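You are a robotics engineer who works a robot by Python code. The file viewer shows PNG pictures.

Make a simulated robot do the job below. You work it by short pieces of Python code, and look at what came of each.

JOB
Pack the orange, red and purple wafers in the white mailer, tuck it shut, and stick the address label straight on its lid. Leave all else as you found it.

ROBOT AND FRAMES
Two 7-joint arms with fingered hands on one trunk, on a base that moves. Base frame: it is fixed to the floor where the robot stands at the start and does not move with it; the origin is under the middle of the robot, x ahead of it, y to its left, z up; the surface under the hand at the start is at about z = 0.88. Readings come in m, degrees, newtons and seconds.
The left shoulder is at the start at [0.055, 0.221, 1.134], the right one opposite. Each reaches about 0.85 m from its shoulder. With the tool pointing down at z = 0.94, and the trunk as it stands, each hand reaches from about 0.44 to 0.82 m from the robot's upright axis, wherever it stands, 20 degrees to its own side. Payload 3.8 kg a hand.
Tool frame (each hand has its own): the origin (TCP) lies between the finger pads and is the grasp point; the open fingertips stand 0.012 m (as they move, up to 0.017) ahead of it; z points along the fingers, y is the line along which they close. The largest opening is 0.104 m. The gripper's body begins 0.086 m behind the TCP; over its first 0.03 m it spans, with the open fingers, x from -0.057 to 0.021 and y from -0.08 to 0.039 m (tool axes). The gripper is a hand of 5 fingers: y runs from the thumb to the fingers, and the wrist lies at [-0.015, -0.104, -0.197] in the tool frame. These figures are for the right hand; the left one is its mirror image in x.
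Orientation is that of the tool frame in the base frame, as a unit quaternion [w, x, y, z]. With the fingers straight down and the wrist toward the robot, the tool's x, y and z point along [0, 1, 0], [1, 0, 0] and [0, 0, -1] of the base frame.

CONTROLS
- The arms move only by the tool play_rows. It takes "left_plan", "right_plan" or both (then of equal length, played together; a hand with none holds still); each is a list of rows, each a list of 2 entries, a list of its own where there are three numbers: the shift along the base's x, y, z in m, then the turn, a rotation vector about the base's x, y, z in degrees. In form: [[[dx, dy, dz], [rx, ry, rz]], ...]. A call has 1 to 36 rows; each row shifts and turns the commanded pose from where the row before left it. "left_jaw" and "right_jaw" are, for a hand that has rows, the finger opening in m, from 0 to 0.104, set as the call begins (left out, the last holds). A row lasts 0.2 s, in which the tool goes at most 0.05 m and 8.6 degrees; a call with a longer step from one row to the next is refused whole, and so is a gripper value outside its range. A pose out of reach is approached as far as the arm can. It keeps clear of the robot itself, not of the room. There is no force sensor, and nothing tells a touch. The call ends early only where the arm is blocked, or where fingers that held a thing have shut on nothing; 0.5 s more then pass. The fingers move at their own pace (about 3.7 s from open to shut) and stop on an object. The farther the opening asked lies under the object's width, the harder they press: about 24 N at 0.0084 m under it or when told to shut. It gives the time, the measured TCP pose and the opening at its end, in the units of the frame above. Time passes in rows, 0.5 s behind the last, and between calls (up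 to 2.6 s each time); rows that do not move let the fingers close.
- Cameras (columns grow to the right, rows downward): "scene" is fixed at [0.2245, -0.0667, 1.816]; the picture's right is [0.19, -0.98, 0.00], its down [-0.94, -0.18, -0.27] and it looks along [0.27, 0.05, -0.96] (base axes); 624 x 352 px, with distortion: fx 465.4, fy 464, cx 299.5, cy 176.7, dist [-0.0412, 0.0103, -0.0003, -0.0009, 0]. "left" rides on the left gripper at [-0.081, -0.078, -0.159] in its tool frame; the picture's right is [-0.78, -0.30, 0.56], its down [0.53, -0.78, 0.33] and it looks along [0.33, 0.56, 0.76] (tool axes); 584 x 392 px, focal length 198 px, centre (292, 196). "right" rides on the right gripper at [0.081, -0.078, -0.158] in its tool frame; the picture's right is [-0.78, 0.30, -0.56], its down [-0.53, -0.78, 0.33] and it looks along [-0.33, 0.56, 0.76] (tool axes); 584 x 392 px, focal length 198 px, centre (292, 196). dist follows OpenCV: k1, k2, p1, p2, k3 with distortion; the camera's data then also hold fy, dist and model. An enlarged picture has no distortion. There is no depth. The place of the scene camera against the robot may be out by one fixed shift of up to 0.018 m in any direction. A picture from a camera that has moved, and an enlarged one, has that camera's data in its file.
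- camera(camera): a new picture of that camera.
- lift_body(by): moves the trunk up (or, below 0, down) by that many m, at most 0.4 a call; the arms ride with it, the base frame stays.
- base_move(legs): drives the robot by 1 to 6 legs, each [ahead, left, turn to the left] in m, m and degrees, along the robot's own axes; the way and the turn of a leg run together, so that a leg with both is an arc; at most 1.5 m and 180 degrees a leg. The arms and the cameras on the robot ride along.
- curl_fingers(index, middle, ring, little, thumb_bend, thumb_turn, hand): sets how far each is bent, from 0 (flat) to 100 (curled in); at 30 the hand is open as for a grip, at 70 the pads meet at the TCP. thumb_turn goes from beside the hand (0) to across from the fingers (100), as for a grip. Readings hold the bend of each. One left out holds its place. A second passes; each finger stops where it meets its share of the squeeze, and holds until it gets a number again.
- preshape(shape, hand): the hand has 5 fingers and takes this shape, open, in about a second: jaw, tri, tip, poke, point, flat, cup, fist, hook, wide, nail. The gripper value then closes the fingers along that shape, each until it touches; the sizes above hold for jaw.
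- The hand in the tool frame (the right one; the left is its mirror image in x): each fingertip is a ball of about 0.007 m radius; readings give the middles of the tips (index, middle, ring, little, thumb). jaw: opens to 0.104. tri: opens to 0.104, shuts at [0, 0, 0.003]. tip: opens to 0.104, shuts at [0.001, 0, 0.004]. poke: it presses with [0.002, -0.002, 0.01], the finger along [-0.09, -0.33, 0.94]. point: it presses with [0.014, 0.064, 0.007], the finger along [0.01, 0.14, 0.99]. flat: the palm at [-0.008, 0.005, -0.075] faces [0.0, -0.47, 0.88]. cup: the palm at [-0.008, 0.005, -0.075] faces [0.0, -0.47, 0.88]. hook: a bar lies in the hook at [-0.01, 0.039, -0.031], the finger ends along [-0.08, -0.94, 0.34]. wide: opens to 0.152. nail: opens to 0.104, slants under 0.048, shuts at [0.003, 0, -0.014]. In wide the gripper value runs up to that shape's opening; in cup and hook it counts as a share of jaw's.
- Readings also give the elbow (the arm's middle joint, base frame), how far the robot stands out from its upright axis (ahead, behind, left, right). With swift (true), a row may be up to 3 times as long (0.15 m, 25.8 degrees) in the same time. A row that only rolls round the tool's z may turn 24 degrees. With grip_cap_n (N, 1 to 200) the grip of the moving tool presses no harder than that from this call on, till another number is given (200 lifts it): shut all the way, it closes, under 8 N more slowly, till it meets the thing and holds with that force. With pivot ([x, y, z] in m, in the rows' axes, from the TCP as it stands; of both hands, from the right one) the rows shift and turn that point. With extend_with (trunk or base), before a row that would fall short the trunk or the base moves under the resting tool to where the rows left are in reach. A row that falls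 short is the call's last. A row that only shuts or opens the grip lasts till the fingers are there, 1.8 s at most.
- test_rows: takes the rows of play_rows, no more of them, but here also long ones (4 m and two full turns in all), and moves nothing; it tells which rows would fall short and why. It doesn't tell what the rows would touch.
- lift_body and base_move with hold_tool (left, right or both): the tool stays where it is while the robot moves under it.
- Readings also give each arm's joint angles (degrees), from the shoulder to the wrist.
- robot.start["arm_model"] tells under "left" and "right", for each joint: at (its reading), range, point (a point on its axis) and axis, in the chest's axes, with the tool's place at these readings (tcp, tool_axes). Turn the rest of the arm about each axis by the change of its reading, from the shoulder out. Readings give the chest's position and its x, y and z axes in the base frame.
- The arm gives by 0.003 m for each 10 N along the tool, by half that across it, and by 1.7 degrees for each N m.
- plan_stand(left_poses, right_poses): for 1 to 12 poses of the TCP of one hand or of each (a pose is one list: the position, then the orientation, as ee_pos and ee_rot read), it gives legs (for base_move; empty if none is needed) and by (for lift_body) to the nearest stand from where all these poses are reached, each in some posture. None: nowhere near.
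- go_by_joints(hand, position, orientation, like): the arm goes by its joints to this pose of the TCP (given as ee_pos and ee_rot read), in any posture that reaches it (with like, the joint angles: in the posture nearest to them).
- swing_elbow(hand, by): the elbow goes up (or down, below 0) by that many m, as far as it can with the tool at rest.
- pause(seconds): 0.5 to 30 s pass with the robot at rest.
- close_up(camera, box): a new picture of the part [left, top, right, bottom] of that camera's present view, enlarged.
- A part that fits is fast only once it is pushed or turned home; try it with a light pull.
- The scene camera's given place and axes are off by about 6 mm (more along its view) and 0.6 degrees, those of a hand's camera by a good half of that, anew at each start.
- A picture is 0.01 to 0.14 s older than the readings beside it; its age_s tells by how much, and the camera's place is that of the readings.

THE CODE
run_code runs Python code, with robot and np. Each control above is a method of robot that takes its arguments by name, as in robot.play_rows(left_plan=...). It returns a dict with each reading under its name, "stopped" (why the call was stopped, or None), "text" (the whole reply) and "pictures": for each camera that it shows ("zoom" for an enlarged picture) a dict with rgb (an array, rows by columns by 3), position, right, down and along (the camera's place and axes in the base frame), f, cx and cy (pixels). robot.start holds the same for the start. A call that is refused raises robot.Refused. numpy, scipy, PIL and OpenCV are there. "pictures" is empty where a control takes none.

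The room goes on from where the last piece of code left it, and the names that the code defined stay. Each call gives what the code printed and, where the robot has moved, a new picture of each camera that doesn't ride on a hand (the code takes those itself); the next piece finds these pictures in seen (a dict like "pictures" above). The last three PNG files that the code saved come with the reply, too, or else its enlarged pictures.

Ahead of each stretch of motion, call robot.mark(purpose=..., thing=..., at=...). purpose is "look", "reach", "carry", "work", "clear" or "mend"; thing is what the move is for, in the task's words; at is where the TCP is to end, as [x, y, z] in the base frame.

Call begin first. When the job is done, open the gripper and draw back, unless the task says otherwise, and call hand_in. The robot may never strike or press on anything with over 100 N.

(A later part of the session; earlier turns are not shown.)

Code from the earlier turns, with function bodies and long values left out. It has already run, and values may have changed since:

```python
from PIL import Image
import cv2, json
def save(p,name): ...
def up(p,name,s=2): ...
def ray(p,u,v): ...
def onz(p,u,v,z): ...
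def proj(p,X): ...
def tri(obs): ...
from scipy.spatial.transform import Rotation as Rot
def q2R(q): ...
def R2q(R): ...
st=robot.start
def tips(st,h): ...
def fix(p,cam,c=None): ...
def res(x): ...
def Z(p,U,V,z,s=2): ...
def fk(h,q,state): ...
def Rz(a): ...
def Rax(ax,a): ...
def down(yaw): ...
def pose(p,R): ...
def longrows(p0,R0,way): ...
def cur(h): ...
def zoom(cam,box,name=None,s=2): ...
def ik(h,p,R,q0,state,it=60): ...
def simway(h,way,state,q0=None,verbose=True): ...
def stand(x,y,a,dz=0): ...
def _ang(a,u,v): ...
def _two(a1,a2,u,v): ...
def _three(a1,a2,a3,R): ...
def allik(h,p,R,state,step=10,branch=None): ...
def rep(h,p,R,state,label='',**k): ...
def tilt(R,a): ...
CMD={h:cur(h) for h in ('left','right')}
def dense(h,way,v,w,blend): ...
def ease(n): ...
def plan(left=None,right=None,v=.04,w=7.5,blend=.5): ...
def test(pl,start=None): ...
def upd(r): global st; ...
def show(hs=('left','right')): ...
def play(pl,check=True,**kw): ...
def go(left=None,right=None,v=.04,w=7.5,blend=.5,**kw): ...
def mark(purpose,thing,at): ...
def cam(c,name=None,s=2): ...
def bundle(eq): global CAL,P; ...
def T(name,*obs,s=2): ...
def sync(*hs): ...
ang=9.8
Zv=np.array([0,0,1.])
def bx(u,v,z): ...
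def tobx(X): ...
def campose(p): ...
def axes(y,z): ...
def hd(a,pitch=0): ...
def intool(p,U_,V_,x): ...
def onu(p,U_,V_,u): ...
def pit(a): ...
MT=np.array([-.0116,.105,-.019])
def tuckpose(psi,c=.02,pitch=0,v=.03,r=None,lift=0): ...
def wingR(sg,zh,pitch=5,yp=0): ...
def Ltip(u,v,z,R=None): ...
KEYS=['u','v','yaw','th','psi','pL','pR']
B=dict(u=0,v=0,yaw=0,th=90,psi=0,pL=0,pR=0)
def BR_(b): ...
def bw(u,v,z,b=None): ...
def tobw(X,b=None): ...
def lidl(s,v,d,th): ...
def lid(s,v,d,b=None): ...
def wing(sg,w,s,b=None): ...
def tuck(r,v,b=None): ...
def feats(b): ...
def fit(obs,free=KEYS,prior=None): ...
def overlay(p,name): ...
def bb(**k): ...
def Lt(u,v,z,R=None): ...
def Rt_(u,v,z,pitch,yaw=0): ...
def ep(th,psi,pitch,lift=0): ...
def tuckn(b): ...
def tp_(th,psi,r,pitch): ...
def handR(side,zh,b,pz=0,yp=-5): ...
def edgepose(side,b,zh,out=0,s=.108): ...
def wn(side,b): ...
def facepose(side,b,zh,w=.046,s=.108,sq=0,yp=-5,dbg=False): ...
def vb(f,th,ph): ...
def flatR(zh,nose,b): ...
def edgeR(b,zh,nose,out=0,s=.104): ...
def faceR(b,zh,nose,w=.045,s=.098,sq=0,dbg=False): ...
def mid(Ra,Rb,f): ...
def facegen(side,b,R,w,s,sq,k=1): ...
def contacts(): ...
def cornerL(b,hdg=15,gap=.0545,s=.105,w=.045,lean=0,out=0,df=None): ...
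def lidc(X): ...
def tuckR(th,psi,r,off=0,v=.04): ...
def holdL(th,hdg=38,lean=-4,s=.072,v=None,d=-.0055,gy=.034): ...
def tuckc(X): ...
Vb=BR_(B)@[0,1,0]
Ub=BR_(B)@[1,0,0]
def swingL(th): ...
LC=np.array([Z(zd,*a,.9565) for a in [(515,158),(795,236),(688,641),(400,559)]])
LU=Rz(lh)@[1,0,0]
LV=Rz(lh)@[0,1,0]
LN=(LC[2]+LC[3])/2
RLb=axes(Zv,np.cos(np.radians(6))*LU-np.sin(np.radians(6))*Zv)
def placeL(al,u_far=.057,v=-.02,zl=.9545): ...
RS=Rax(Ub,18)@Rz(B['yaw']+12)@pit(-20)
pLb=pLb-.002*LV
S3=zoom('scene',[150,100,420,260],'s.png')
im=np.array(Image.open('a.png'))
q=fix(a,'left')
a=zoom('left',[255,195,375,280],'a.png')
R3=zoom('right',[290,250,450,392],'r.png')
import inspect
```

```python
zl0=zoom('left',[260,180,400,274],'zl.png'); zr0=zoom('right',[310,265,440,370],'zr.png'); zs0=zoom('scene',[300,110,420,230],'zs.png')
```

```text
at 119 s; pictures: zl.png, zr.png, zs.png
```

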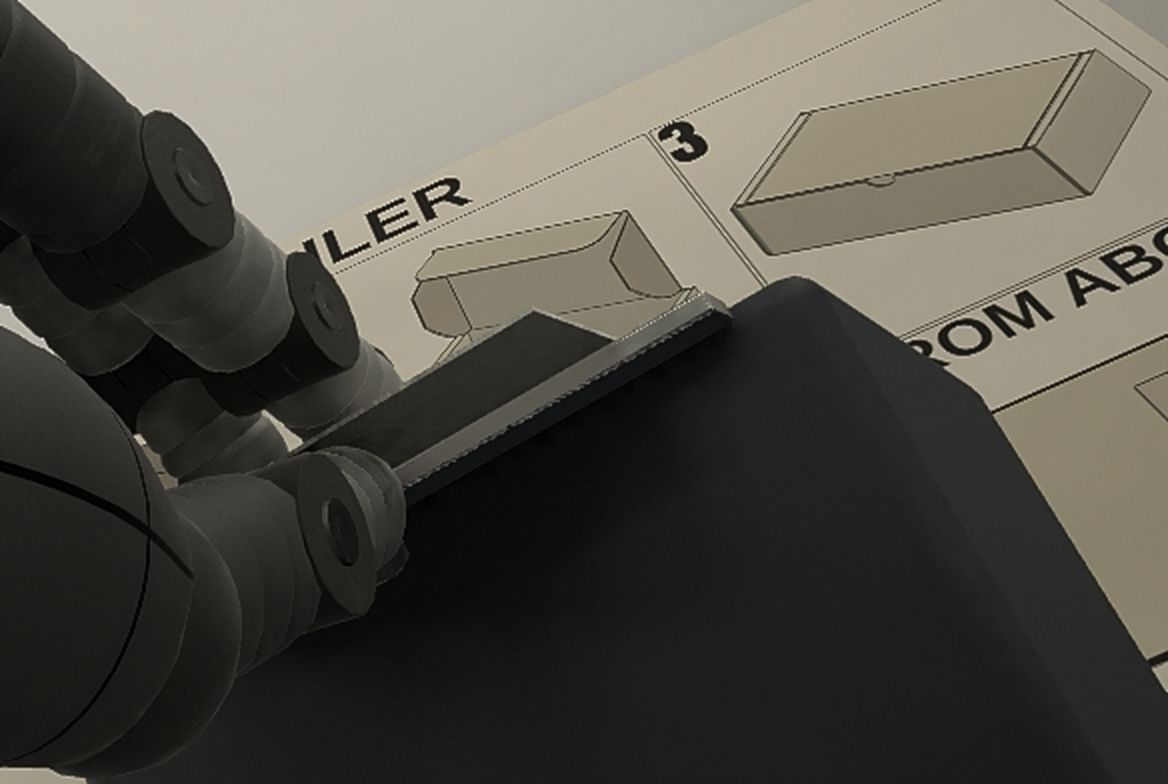

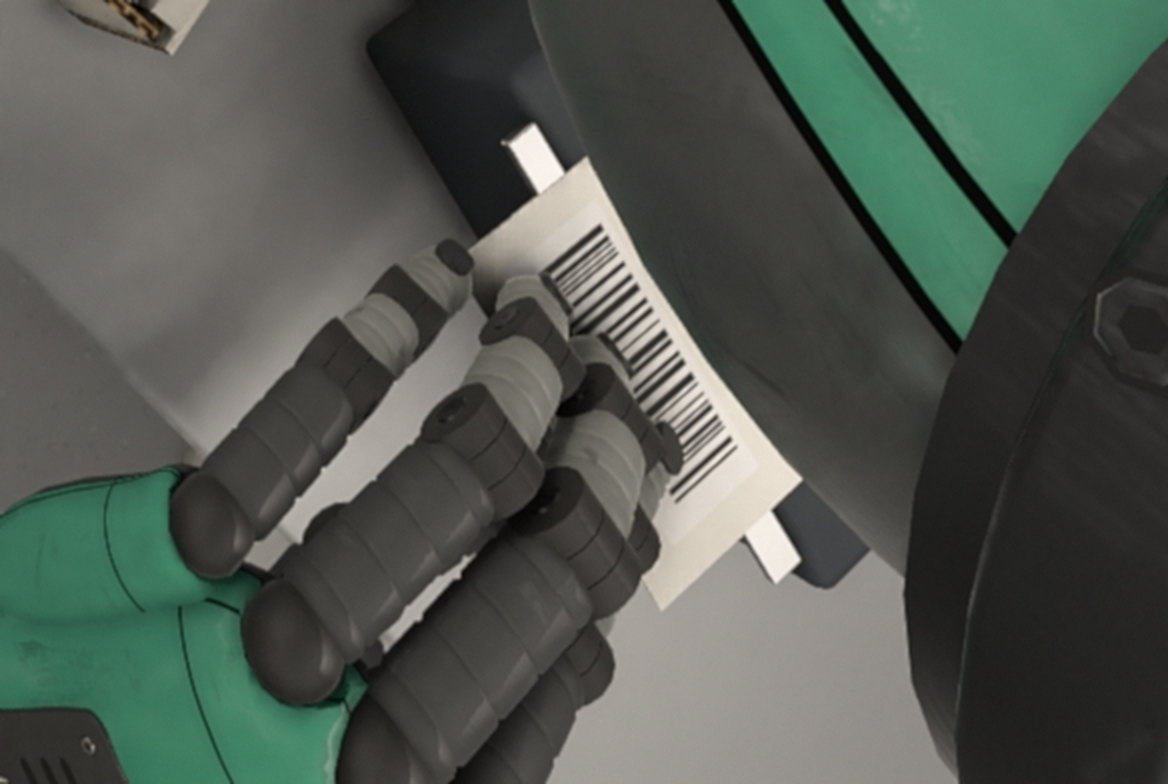

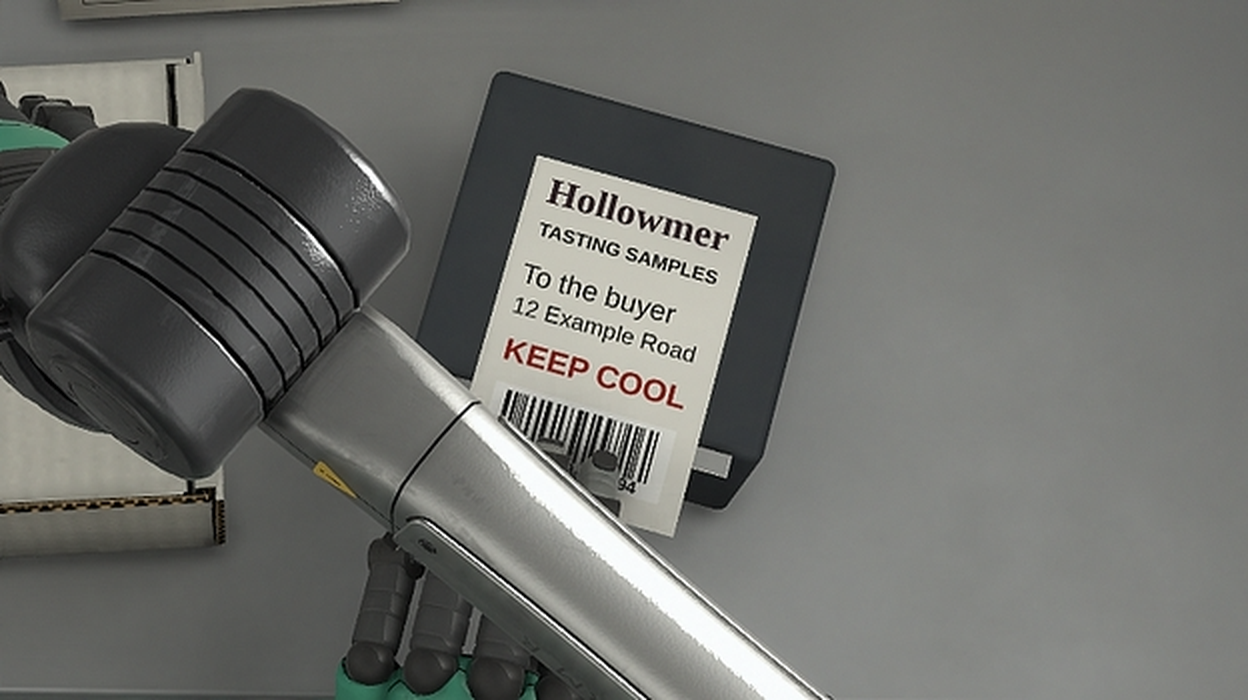

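```python
pUp=pLb+[0,0,.035]
mark('carry','address label',pUp)
go(left=[(pUp,RLb)],v=.008)
zl1=zoom('left',[260,180,400,274],'zl.png'); pr1=cam('right','r.png'); zs1=zoom('scene',[300,110,420,230],'zs.png')
print(st['left_fingertips'])
```

```text
t 121.1 stopped None
left [ 0.4564 -0.1275  0.9897] err [-0.0004 -0.0001 -0.0008] 0.2 deg w 0.0 q [60.2, -5.0, -86.1, 72.2, 105.2, 69.2, -70.1] elb [0.1068, 0.1985, 0.9561]
[[-0.0048, 0.0042, 0.0041], [0.01, 0.0058, 0.0041], [0.0272, 0.0041, -0.0002], [0.043, 0.0016, -0.011], [0.0009, -0.007, 0.0033]]
at 121 s; pictures: scene, zl.png, r.png, zs.png
```

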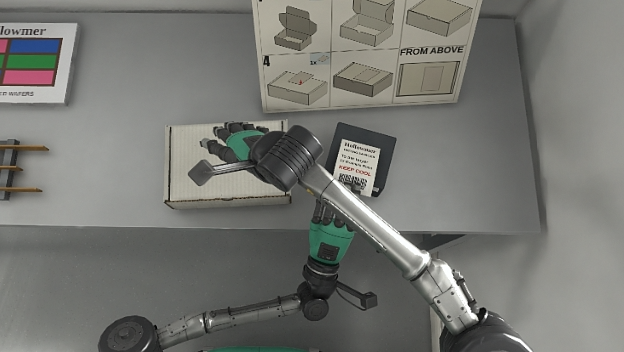

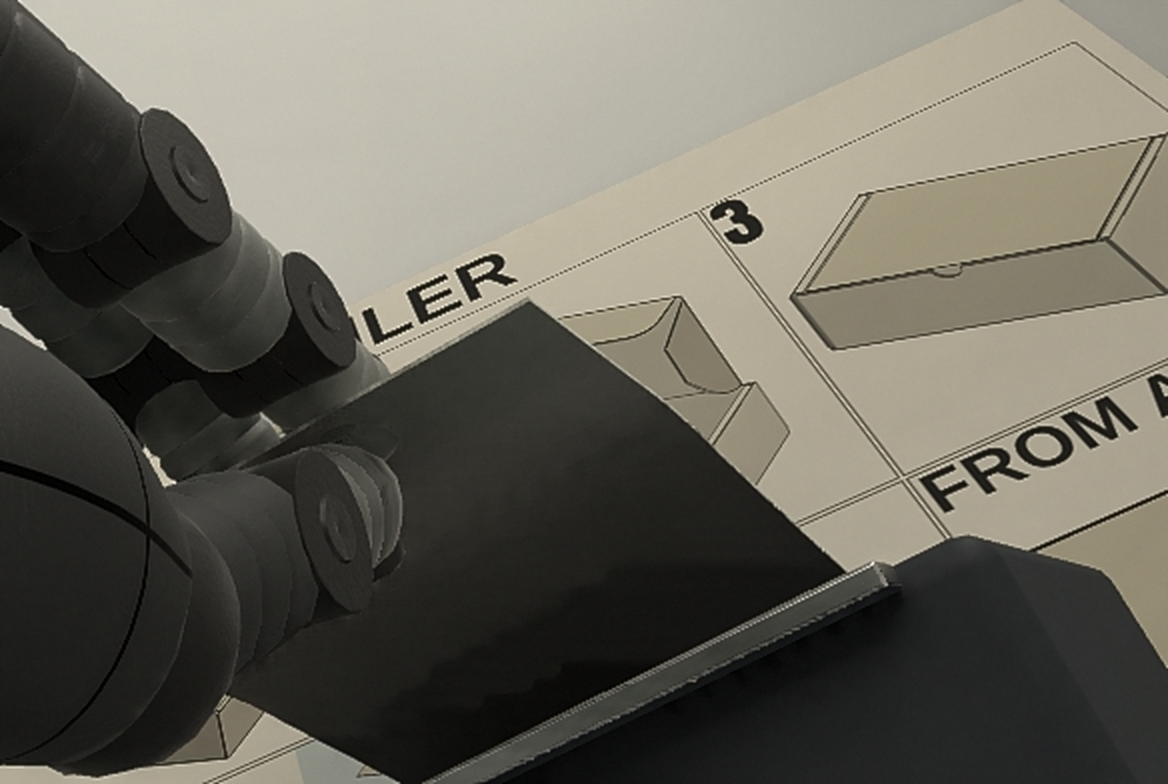

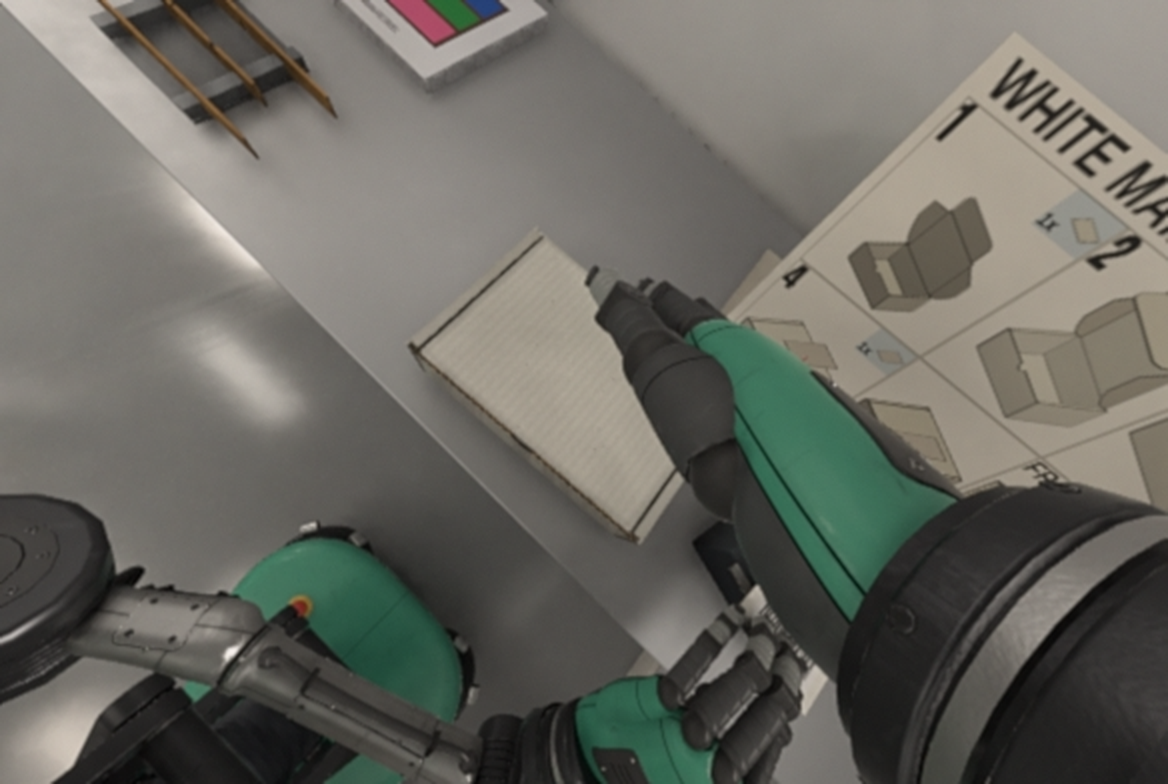

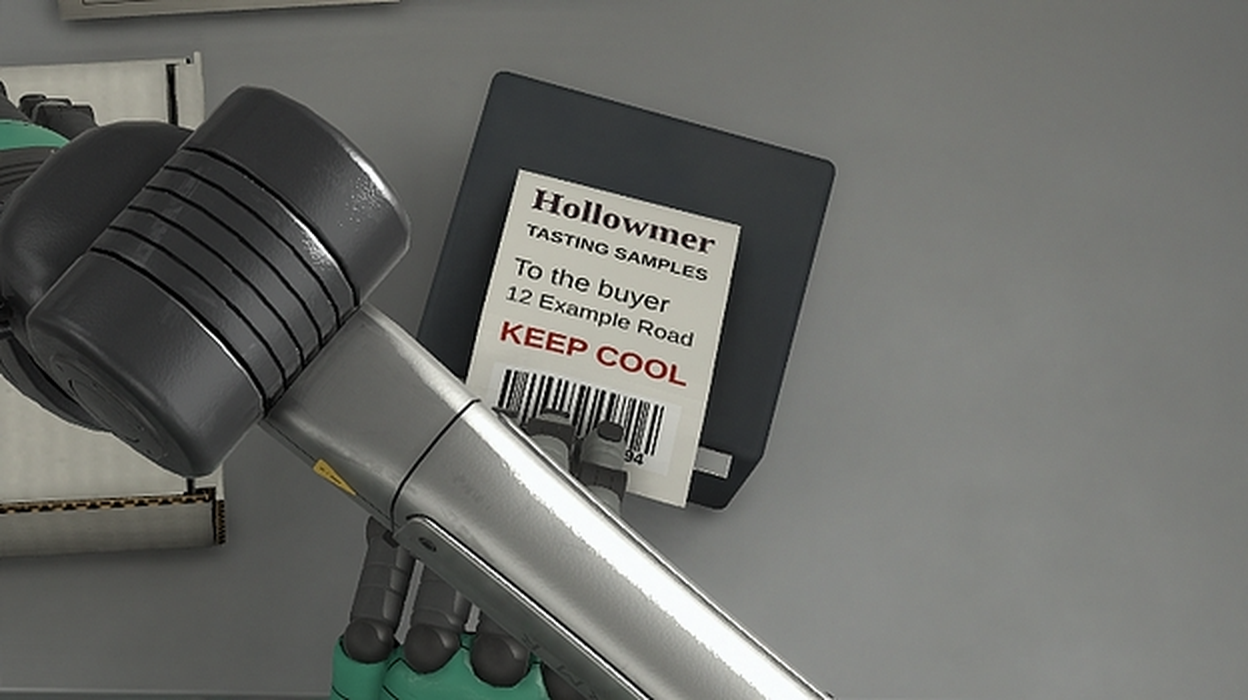

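```python
for nm,(U,V) in dict(FL=(519,170),FR=(741,225),NR=(685,507)).items():
    print(nm,[np.round(Z(zs1,U,V,z),4) for z in (.9565,.97,.99)])
for nm,(U,V) in dict(FL=(537,155),FR=(758,216),NR=(674,537)).items():
    print(nm,[np.round(Z(zs0,U,V,z),4) for z in (.9565,)])
T('NR0',(zs0,674,537),(zl0,534,309))
T('NR1',(zs1,685,507),(zl1,528,299))
print(tobw(st['left_ee_pos']))
```

```text
FL [array([ 0.5601, -0.0928,  0.9565]), array([ 0.5549, -0.0925,  0.97  ]), array([ 0.5473, -0.0919,  0.99  ])]
FR [array([ 0.5549, -0.1687,  0.9565]), array([ 0.5498, -0.1672,  0.97  ]), array([ 0.5422, -0.1648,  0.99  ])]
NR [array([ 0.4558, -0.1646,  0.9565]), array([ 0.4523, -0.1631,  0.97  ]), array([ 0.4471, -0.1609,  0.99  ])]
FL [array([ 0.5665, -0.0979,  0.9565])]
FR [array([ 0.5591, -0.1739,  0.9565])]
NR [array([ 0.4453, -0.1626,  0.9565])]
NR0 [ 0.4453 -0.1627  0.9564] [0. 0.]
NR1 [ 0.4469 -0.1608  0.9907] [0. 0.]
[7.3303 4.252  7.1199]
at 121 s; pictures: none, as the robot has not moved
```

```python
print(B,Ub,Vb,bw(0,0,.955),st['left_ee_pos'],tobw(np.array(st['left_ee_pos'])))
```

```text
{'u': -0.012340697614289398, 'v': 0.004073439934035852, 'yaw': 4.08152543824257, 'th': -0.5, 'psi': 90, 'pL': 89.2250836071962, 'pR': 88} [0.9711 0.2389 0.    ] [-0.2389  0.9711  0.    ] [-5.6397 -6.014  -5.1752] [0.4564, -0.1275, 0.9897] [7.3303 4.252  7.1199]
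at 121 s; pictures: none, as the robot has not moved
```

```python
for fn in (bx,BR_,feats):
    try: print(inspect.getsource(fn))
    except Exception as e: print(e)
print(bx(0,0,0),BR_(B))
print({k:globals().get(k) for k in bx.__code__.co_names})
```

```text
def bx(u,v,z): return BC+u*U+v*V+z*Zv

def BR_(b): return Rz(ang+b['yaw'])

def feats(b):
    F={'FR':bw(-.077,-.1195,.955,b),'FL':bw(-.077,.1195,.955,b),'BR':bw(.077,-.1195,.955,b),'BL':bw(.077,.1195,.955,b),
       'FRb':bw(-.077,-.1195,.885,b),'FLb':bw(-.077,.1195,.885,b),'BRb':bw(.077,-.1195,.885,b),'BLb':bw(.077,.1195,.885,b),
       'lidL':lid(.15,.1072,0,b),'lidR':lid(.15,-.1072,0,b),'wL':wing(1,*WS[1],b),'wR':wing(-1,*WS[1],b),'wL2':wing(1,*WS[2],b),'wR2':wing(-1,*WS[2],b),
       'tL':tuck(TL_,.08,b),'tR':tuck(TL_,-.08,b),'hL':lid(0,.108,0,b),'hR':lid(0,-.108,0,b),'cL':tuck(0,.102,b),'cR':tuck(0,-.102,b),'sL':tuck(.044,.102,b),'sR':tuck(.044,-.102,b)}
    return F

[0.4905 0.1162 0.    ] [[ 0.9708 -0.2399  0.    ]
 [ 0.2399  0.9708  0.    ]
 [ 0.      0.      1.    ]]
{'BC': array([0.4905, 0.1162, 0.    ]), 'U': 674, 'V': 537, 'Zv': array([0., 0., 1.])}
at 121 s; pictures: none, as the robot has not moved
```

```python
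U=Rz(ang)@[1.,0,0]; V=Rz(ang)@[0,1.,0]
print(ang,U,V,bw(0,0,.955),tobw(st['left_ee_pos']),tobw(CMD['right'][0]+RS@MT))
zb=zoom('scene',[150,110,310,220]); overlay(zb,'zb.png')
zrb=zoom('right',[180,100,400,290]); overlay(zrb,'zrb.png')
```

```text
9.8 [0.9854 0.1702 0.    ] [-0.1702  0.9854  0.    ] [0.4776 0.1181 0.955 ] [-0.0796 -0.2333  0.9897] [ 0.0236 -0.02    1.065 ]
at 121 s; pictures: zb.png, zrb.png
```

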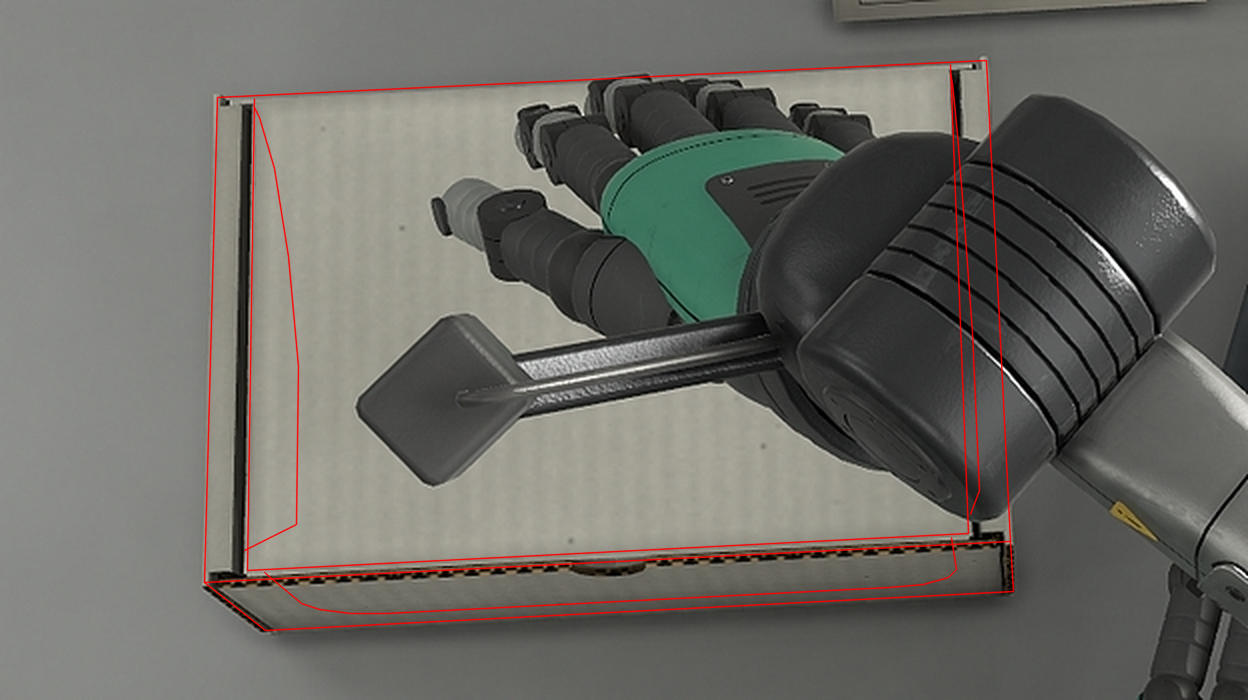

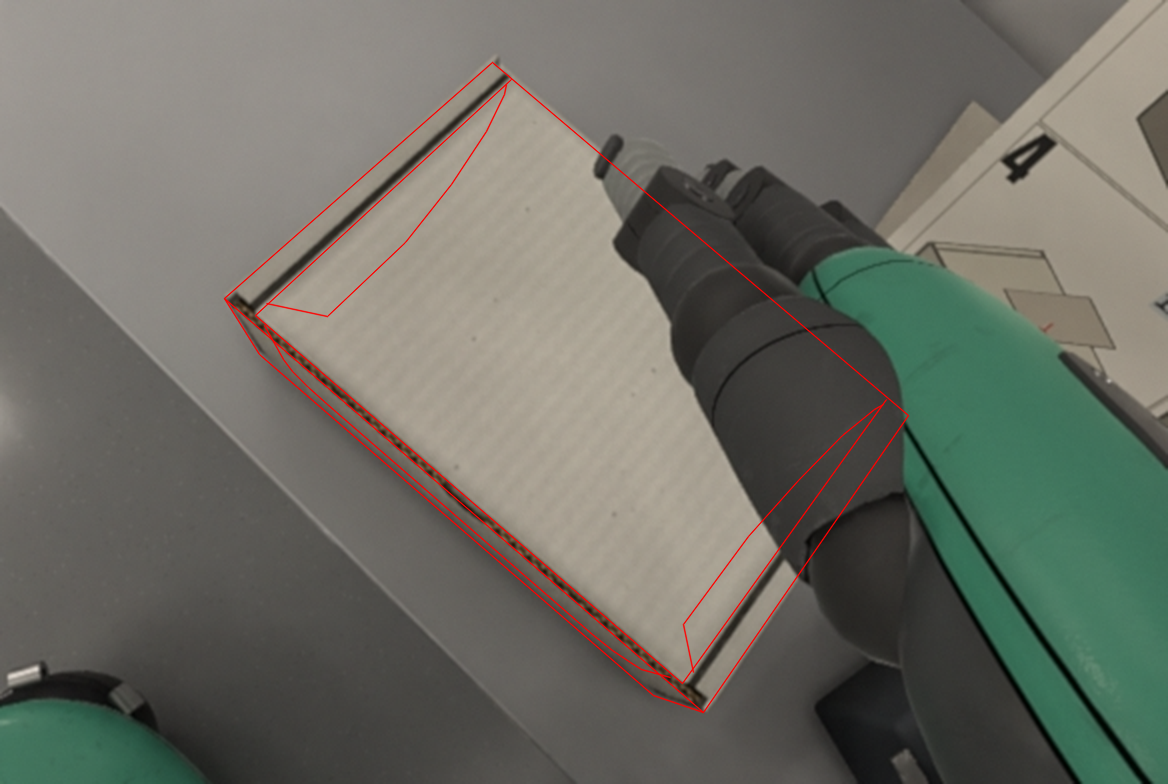

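```python
def RLab(al,dyaw=0):
    Uh=Rz(dyaw)@Ub
    return axes(Zv,np.cos(np.radians(al))*Uh-np.sin(np.radians(al))*Zv)
pM=bw(-.075,-.185,1.03); RM=RLab(6,-12)
pl1=plan(left=[(bw(-.079,-.228,1.024),RLab(6,-18)),(pM,RM)],v=.02)
print(len(pl1['left']),test(pl1))
mark('carry','address label',pM)
play(pl1)
pl2=cam('left','l.png'); zl2=zoom('left',[250,190,410,300],'zl.png'); zs2=zoom('scene',[280,110,400,230],'zs.png')
print(st['left_fingertips'])
```

```text
6 every row is in reach
t 122.5 stopped None
left [ 0.4473 -0.0802  1.0302] err [-0.0019 -0.0007  0.0002] 0.2 deg w 0.0 q [61.2, 0.9, -83.3, 84.1, 109.8, 74.1, -81.4] elb [0.1082, 0.2306, 0.9615]
[[-0.0058, 0.0041, 0.004], [0.0107, 0.0048, 0.0052], [0.0274, 0.0031, -0.001], [0.043, 0.0016, -0.011], [0.0009, -0.007, 0.0033]]
at 123 s; pictures: scene, l.png, zl.png, zs.png
```

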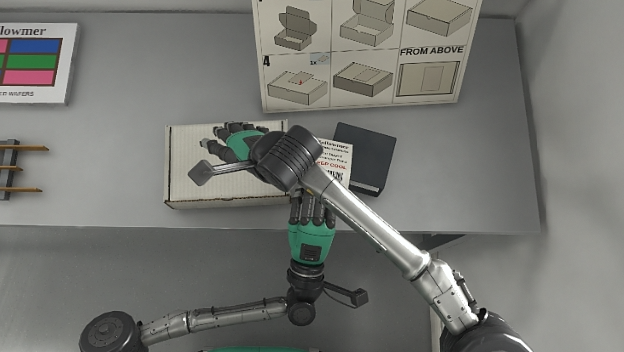

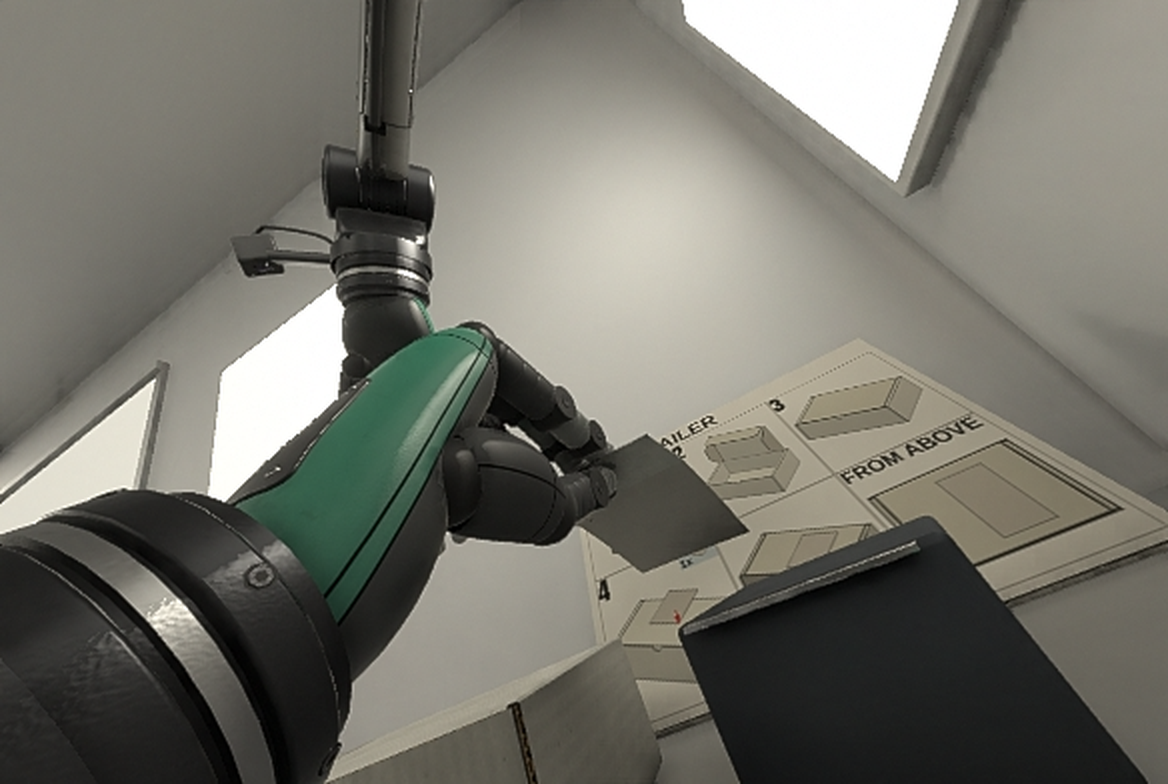

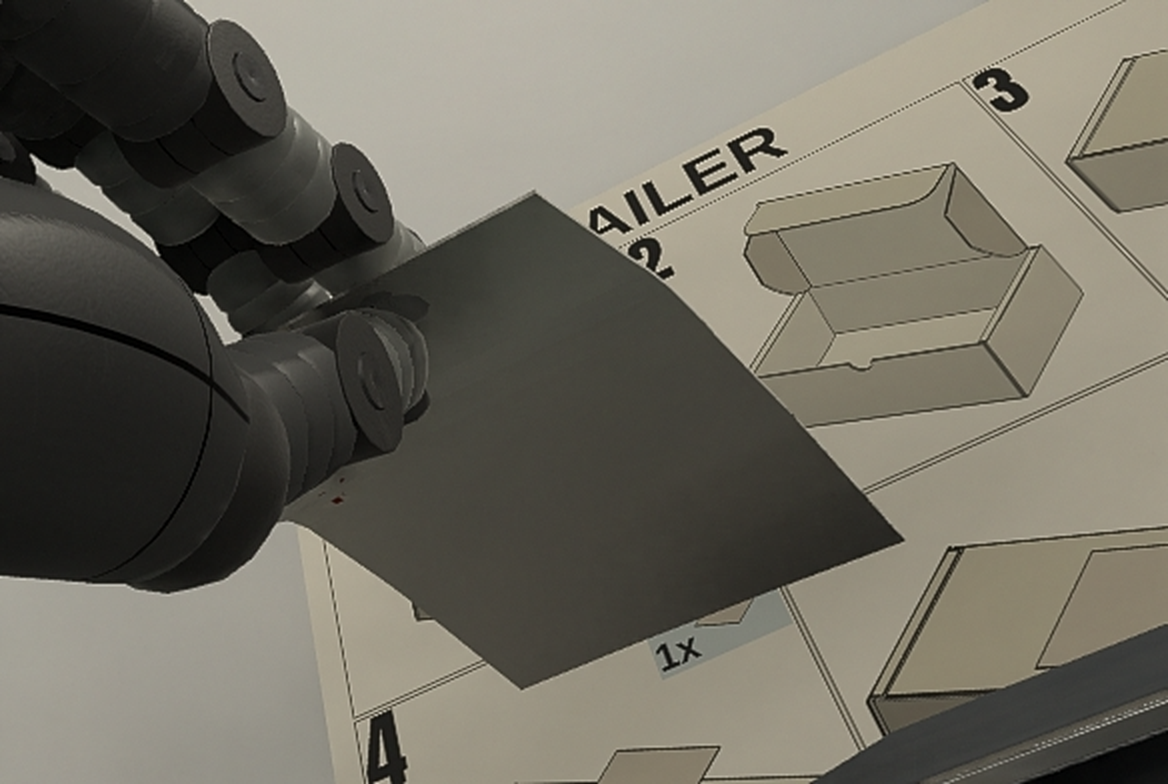

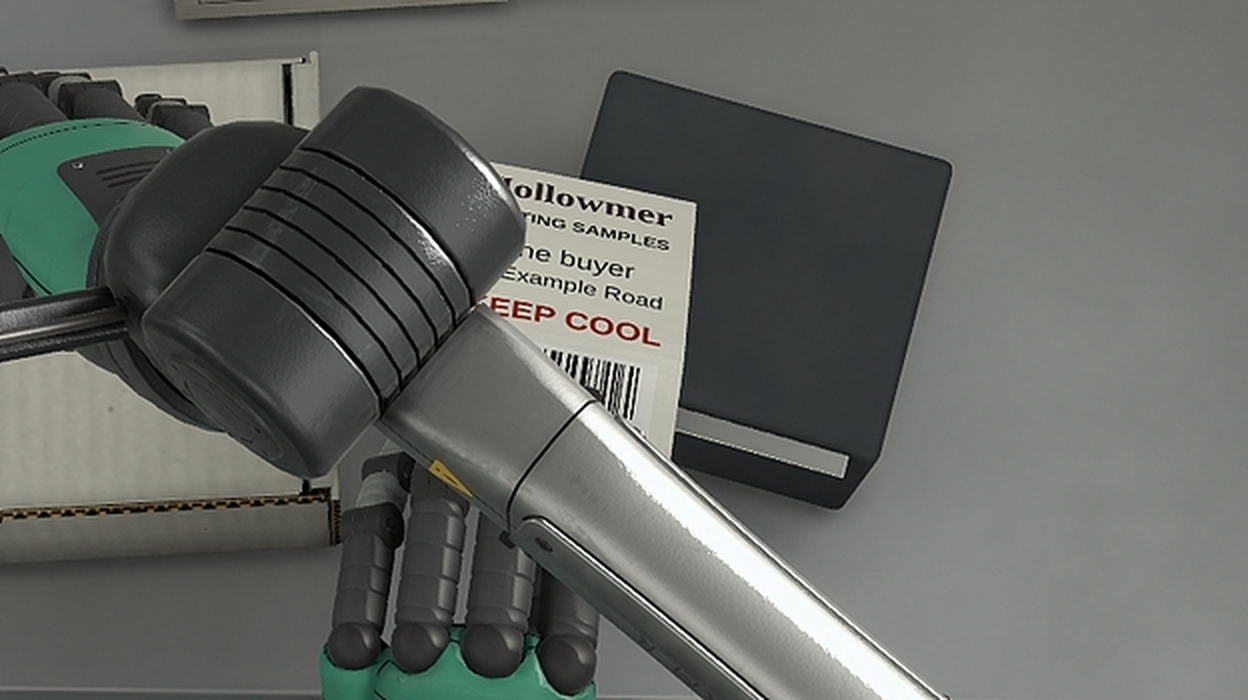

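```python
def rayp(p,a_,b_): return ray(fix(p,p['cam']),(a_+.5)/2-.5,(b_+.5)/2-.5)
def on_line_plane(p,ab,p2,e1,e2):
    o,d_=rayp(p,*ab); o2,d1=rayp(p2,*e1); _,d2=rayp(p2,*e2); nn=np.cross(d1,d2)
    return o+d_*((o2-o)@nn)/(d_@nn)
FRl=T('FR',(zs2,697,203),(zl2,904,539))
FLl=on_line_plane(zl2,(522,689),zs2,(697,203),(493,162))
NRl=on_line_plane(zl2,(535,191),zs2,(671,455),(682,375))
pc,Rc=cur('left')
for nm,X in (('FR',FRl),('FL',FLl),('NR',NRl)): print(nm,X,tobw(X),'tool',Rc.T@(X-pc))
print(np.linalg.norm(FRl-FLl),np.linalg.norm(FRl-NRl))
e=FLl-FRl; print('far edge heading',np.degrees(np.arctan2(-e[0],e[1])),'tilt',np.degrees(np.arcsin(e[2]/np.linalg.norm(e))))
e=FRl-NRl; print('side heading',np.degrees(np.arctan2(e[1],e[0])),'tool heading',np.degrees(np.arctan2(Rc[1,2],Rc[0,2])))
print([ (j['at'],j['range']) for j in robot.start['arm_model']['left']['joints']] if 'joints' in robot.start['arm_model']['left'] else robot.start['arm_model']['left'])
```

```text
FR [ 0.5426 -0.1131  0.9823] [0.0004 0.0004]
FR [ 0.5426 -0.1131  0.9823] [ 0.0075 -0.24    0.9823] tool [-0.0355 -0.0379  0.0988]
FL [ 0.543  -0.0367  0.9857] [ 0.0263 -0.166   0.9857] tool [ 0.0408 -0.0342  0.101 ]
NR [ 0.4376 -0.1162  1.0286] [-0.0951 -0.2178  1.0286] tool [-0.0357 -0.0027 -0.0105]
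0.076434562419462 0.1147566791404508
far edge heading -0.32187079027964566 tilt 2.5496875319756804
side heading 1.675018402693315 tool heading 1.6041587192691136
{'at': [77.98, 58.09, -30.13, 125.97, 71.06, -110.03, 49.43], 'range': [[-66.0, 170.0], [-23.0, 147.0], [-147.0, 147.0], [2.0, 144.0], [-164.0, 164.0], [-115.0, 115.0], [-172.0, 172.0]], 'point': [[0.0397, 0.1521, 0.0002], [0.0397, 0.2211, 0.0002], [0.085, 0.2955, -0.0094], [0.2083, 0.4612, -0.0095], [0.2499, 0.402, 0.0721], [0.2899, 0.2429, 0.2232], [0.3294, 0.2429, 0.185]], 'axis': [[0.0, -1.0, 0.0], [0.2081, 0.0, 0.9781], [-0.517, -0.8489, 0.11], [0.6137, -0.4571, -0.6437], [-0.1793, 0.7133, -0.6775], [-0.528, -0.6509, -0.5455], [-0.7185, -0.0001, 0.6956]], 'slides': [False, False, False, False, False, False, False], 'tcp': [0.4237, 0.2279, 0.0446], 'tool_axes': [[-0.0005, 1.0, -0.0004], [0.9879, 0.0006, 0.1552], [0.1552, -0.0003, -0.9879]]}
at 123 s; pictures: none, as the robot has not moved
```

```python
eb=Rz(.1)@np.array([0,np.cos(np.radians(2.55)),np.sin(np.radians(2.55))])
eT=Rc.T@eb; FT=Rc.T@((FRl+FLl)/2-pc); print(eT,FT)
def align(e_):
    ax_=np.cross(e_,[1.,0,0]); return Rot.from_rotvec(ax_/np.linalg.norm(ax_)*np.arcsin(np.linalg.norm(ax_))).as_matrix()
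def RLc(al): return RLab(al)@align(eT)
def hoverL(al,h,u_far=.057,v=-.02): 
    R=RLc(al); return bw(u_far,v,.9548+h)-R@FT,R
def RP(u_,v_,z_,R=None):
    R=RS if R is None else R
    return bw(u_,v_,z_)-R@MT,R
pH,RH=hoverL(12,.009); print(tobw(pH),RH@eT,Vb)
pl2_=plan(left=[(bw(-.047,-.07,1.03),mid(RM,RH,.75)),(pH,RH)],right=[RP(.05,-.010,1.035)],v=.028)
print(len(pl2_['left']),test(pl2_))
for (p_,R_),(p2_,R2_) in zip(pl2_['left'],pl2_['right']): print(tobw(p_),tobw(p_+R_@FT),tobw(p2_+R2_@MT))
mark('carry','address label',pH)
play(pl2_)
pl3=cam('left','l.png'); pr3=cam('right','r.png'); zs3=zoom('scene',[180,110,300,230],'zs.png')
print(st['left_fingertips'])
```

```text
[0.9986 0.0475 0.0215] [ 0.0026 -0.036   0.0999]
[-0.0331 -0.023   1.0199] [-0.2389  0.9711  0.    ] [-0.2389  0.9711  0.    ]
9 every row is in reach
[-0.0733 -0.178   1.03  ] [ 0.0207 -0.1944  0.9833] [ 0.0247 -0.0196  1.0637]
[-0.0693 -0.1616  1.03  ] [ 0.0245 -0.1758  0.9822] [ 0.0274 -0.0186  1.0607]
[-0.0636 -0.1382  1.03  ] [ 0.0298 -0.1493  0.9808] [ 0.0312 -0.0171  1.0564]
[-0.0579 -0.1148  1.03  ] [ 0.035  -0.1228  0.9792] [ 0.0349 -0.0157  1.0521]
[-0.0522 -0.0915  1.0299] [ 0.0401 -0.0963  0.9777] [ 0.0387 -0.0143  1.0479]
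[-0.0463 -0.0683  1.0287] [ 0.0454 -0.0702  0.975 ] [ 0.0425 -0.0129  1.0436]
[-0.0398 -0.0456  1.0247] [ 0.0511 -0.045   0.9698] [ 0.0462 -0.0114  1.0393]
[-0.0351 -0.0297  1.0214] [ 0.0552 -0.0275  0.9656] [ 0.0489 -0.0104  1.0363]
[-0.0331 -0.023   1.0199] [ 0.057  -0.02    0.9638] [ 0.05  -0.01   1.035]
t 124.7 stopped None
left [0.449  0.0903 1.0193] err [-0.002   0.0024 -0.0006] 0.3 deg w 0.0 q [56.4, 20.8, -75.0, 101.3, 116.7, 78.9, -87.6] elb [0.0693, 0.328, 0.951]
right [0.4291 0.079  1.0484] err [-0.001  -0.0011 -0.0005] 0.5 deg w 0.0001 q [117.0, 25.8, -97.5, 74.2, -71.2, 68.4, -145.8] elb [0.2304, -0.2716, 1.2159]
[[-0.0058, 0.0041, 0.004], [0.0112, 0.0054, 0.0045], [0.0274, 0.0031, -0.001], [0.043, 0.0016, -0.011], [0.0002, -0.0061, 0.0034]]
at 125 s; pictures: scene, l.png, r.png, zs.png
```

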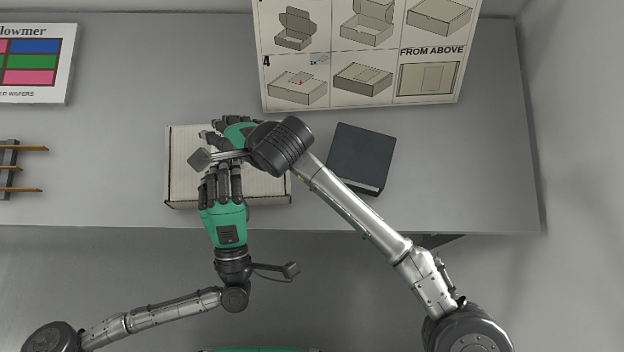

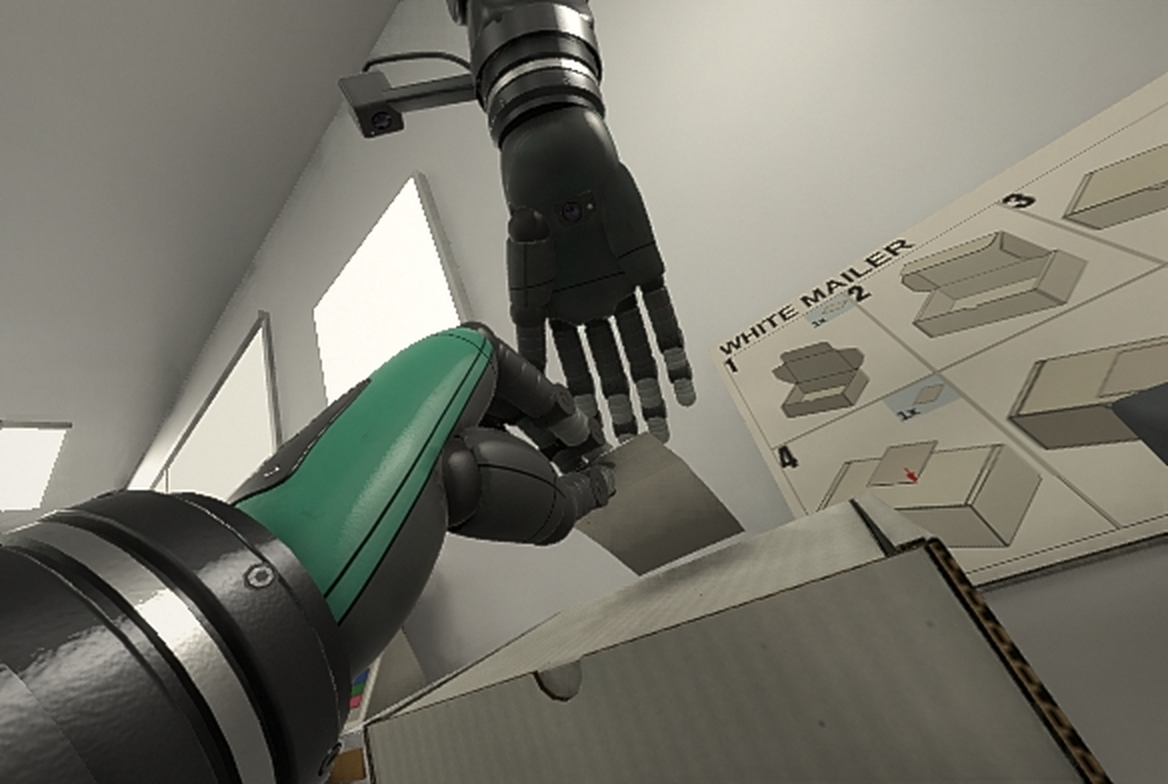

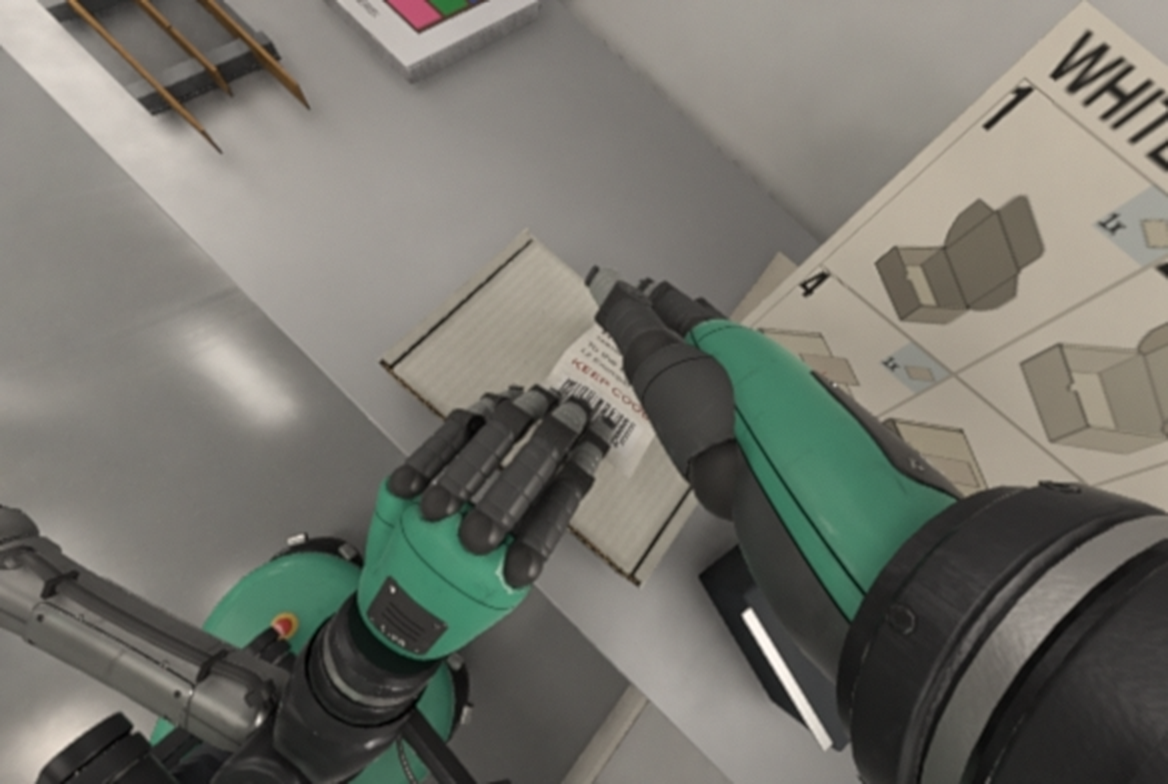

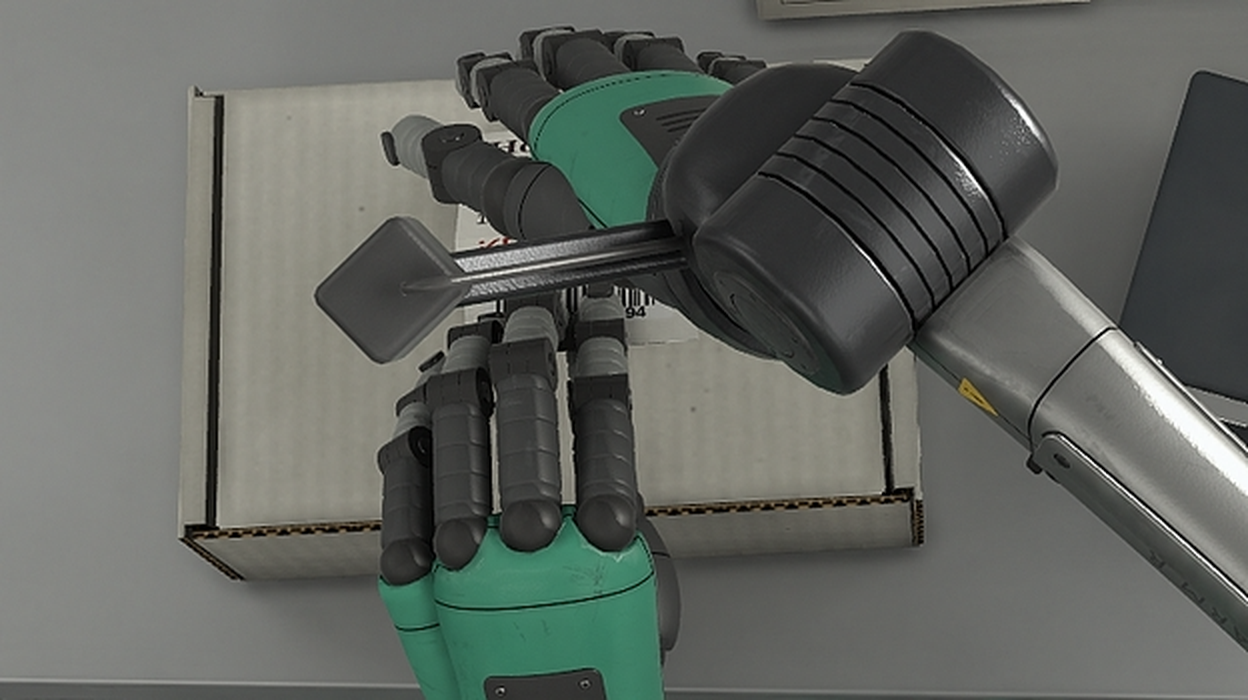

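```python
zl3=zoom('left',[270,200,410,310],'zl.png'); zr3=zoom('right',[250,150,360,250],'zr.png'); zs3b=zoom('scene',[195,125,265,175],'zs.png')
```

```text
at 125 s; pictures: zl.png, zr.png, zs.png
```

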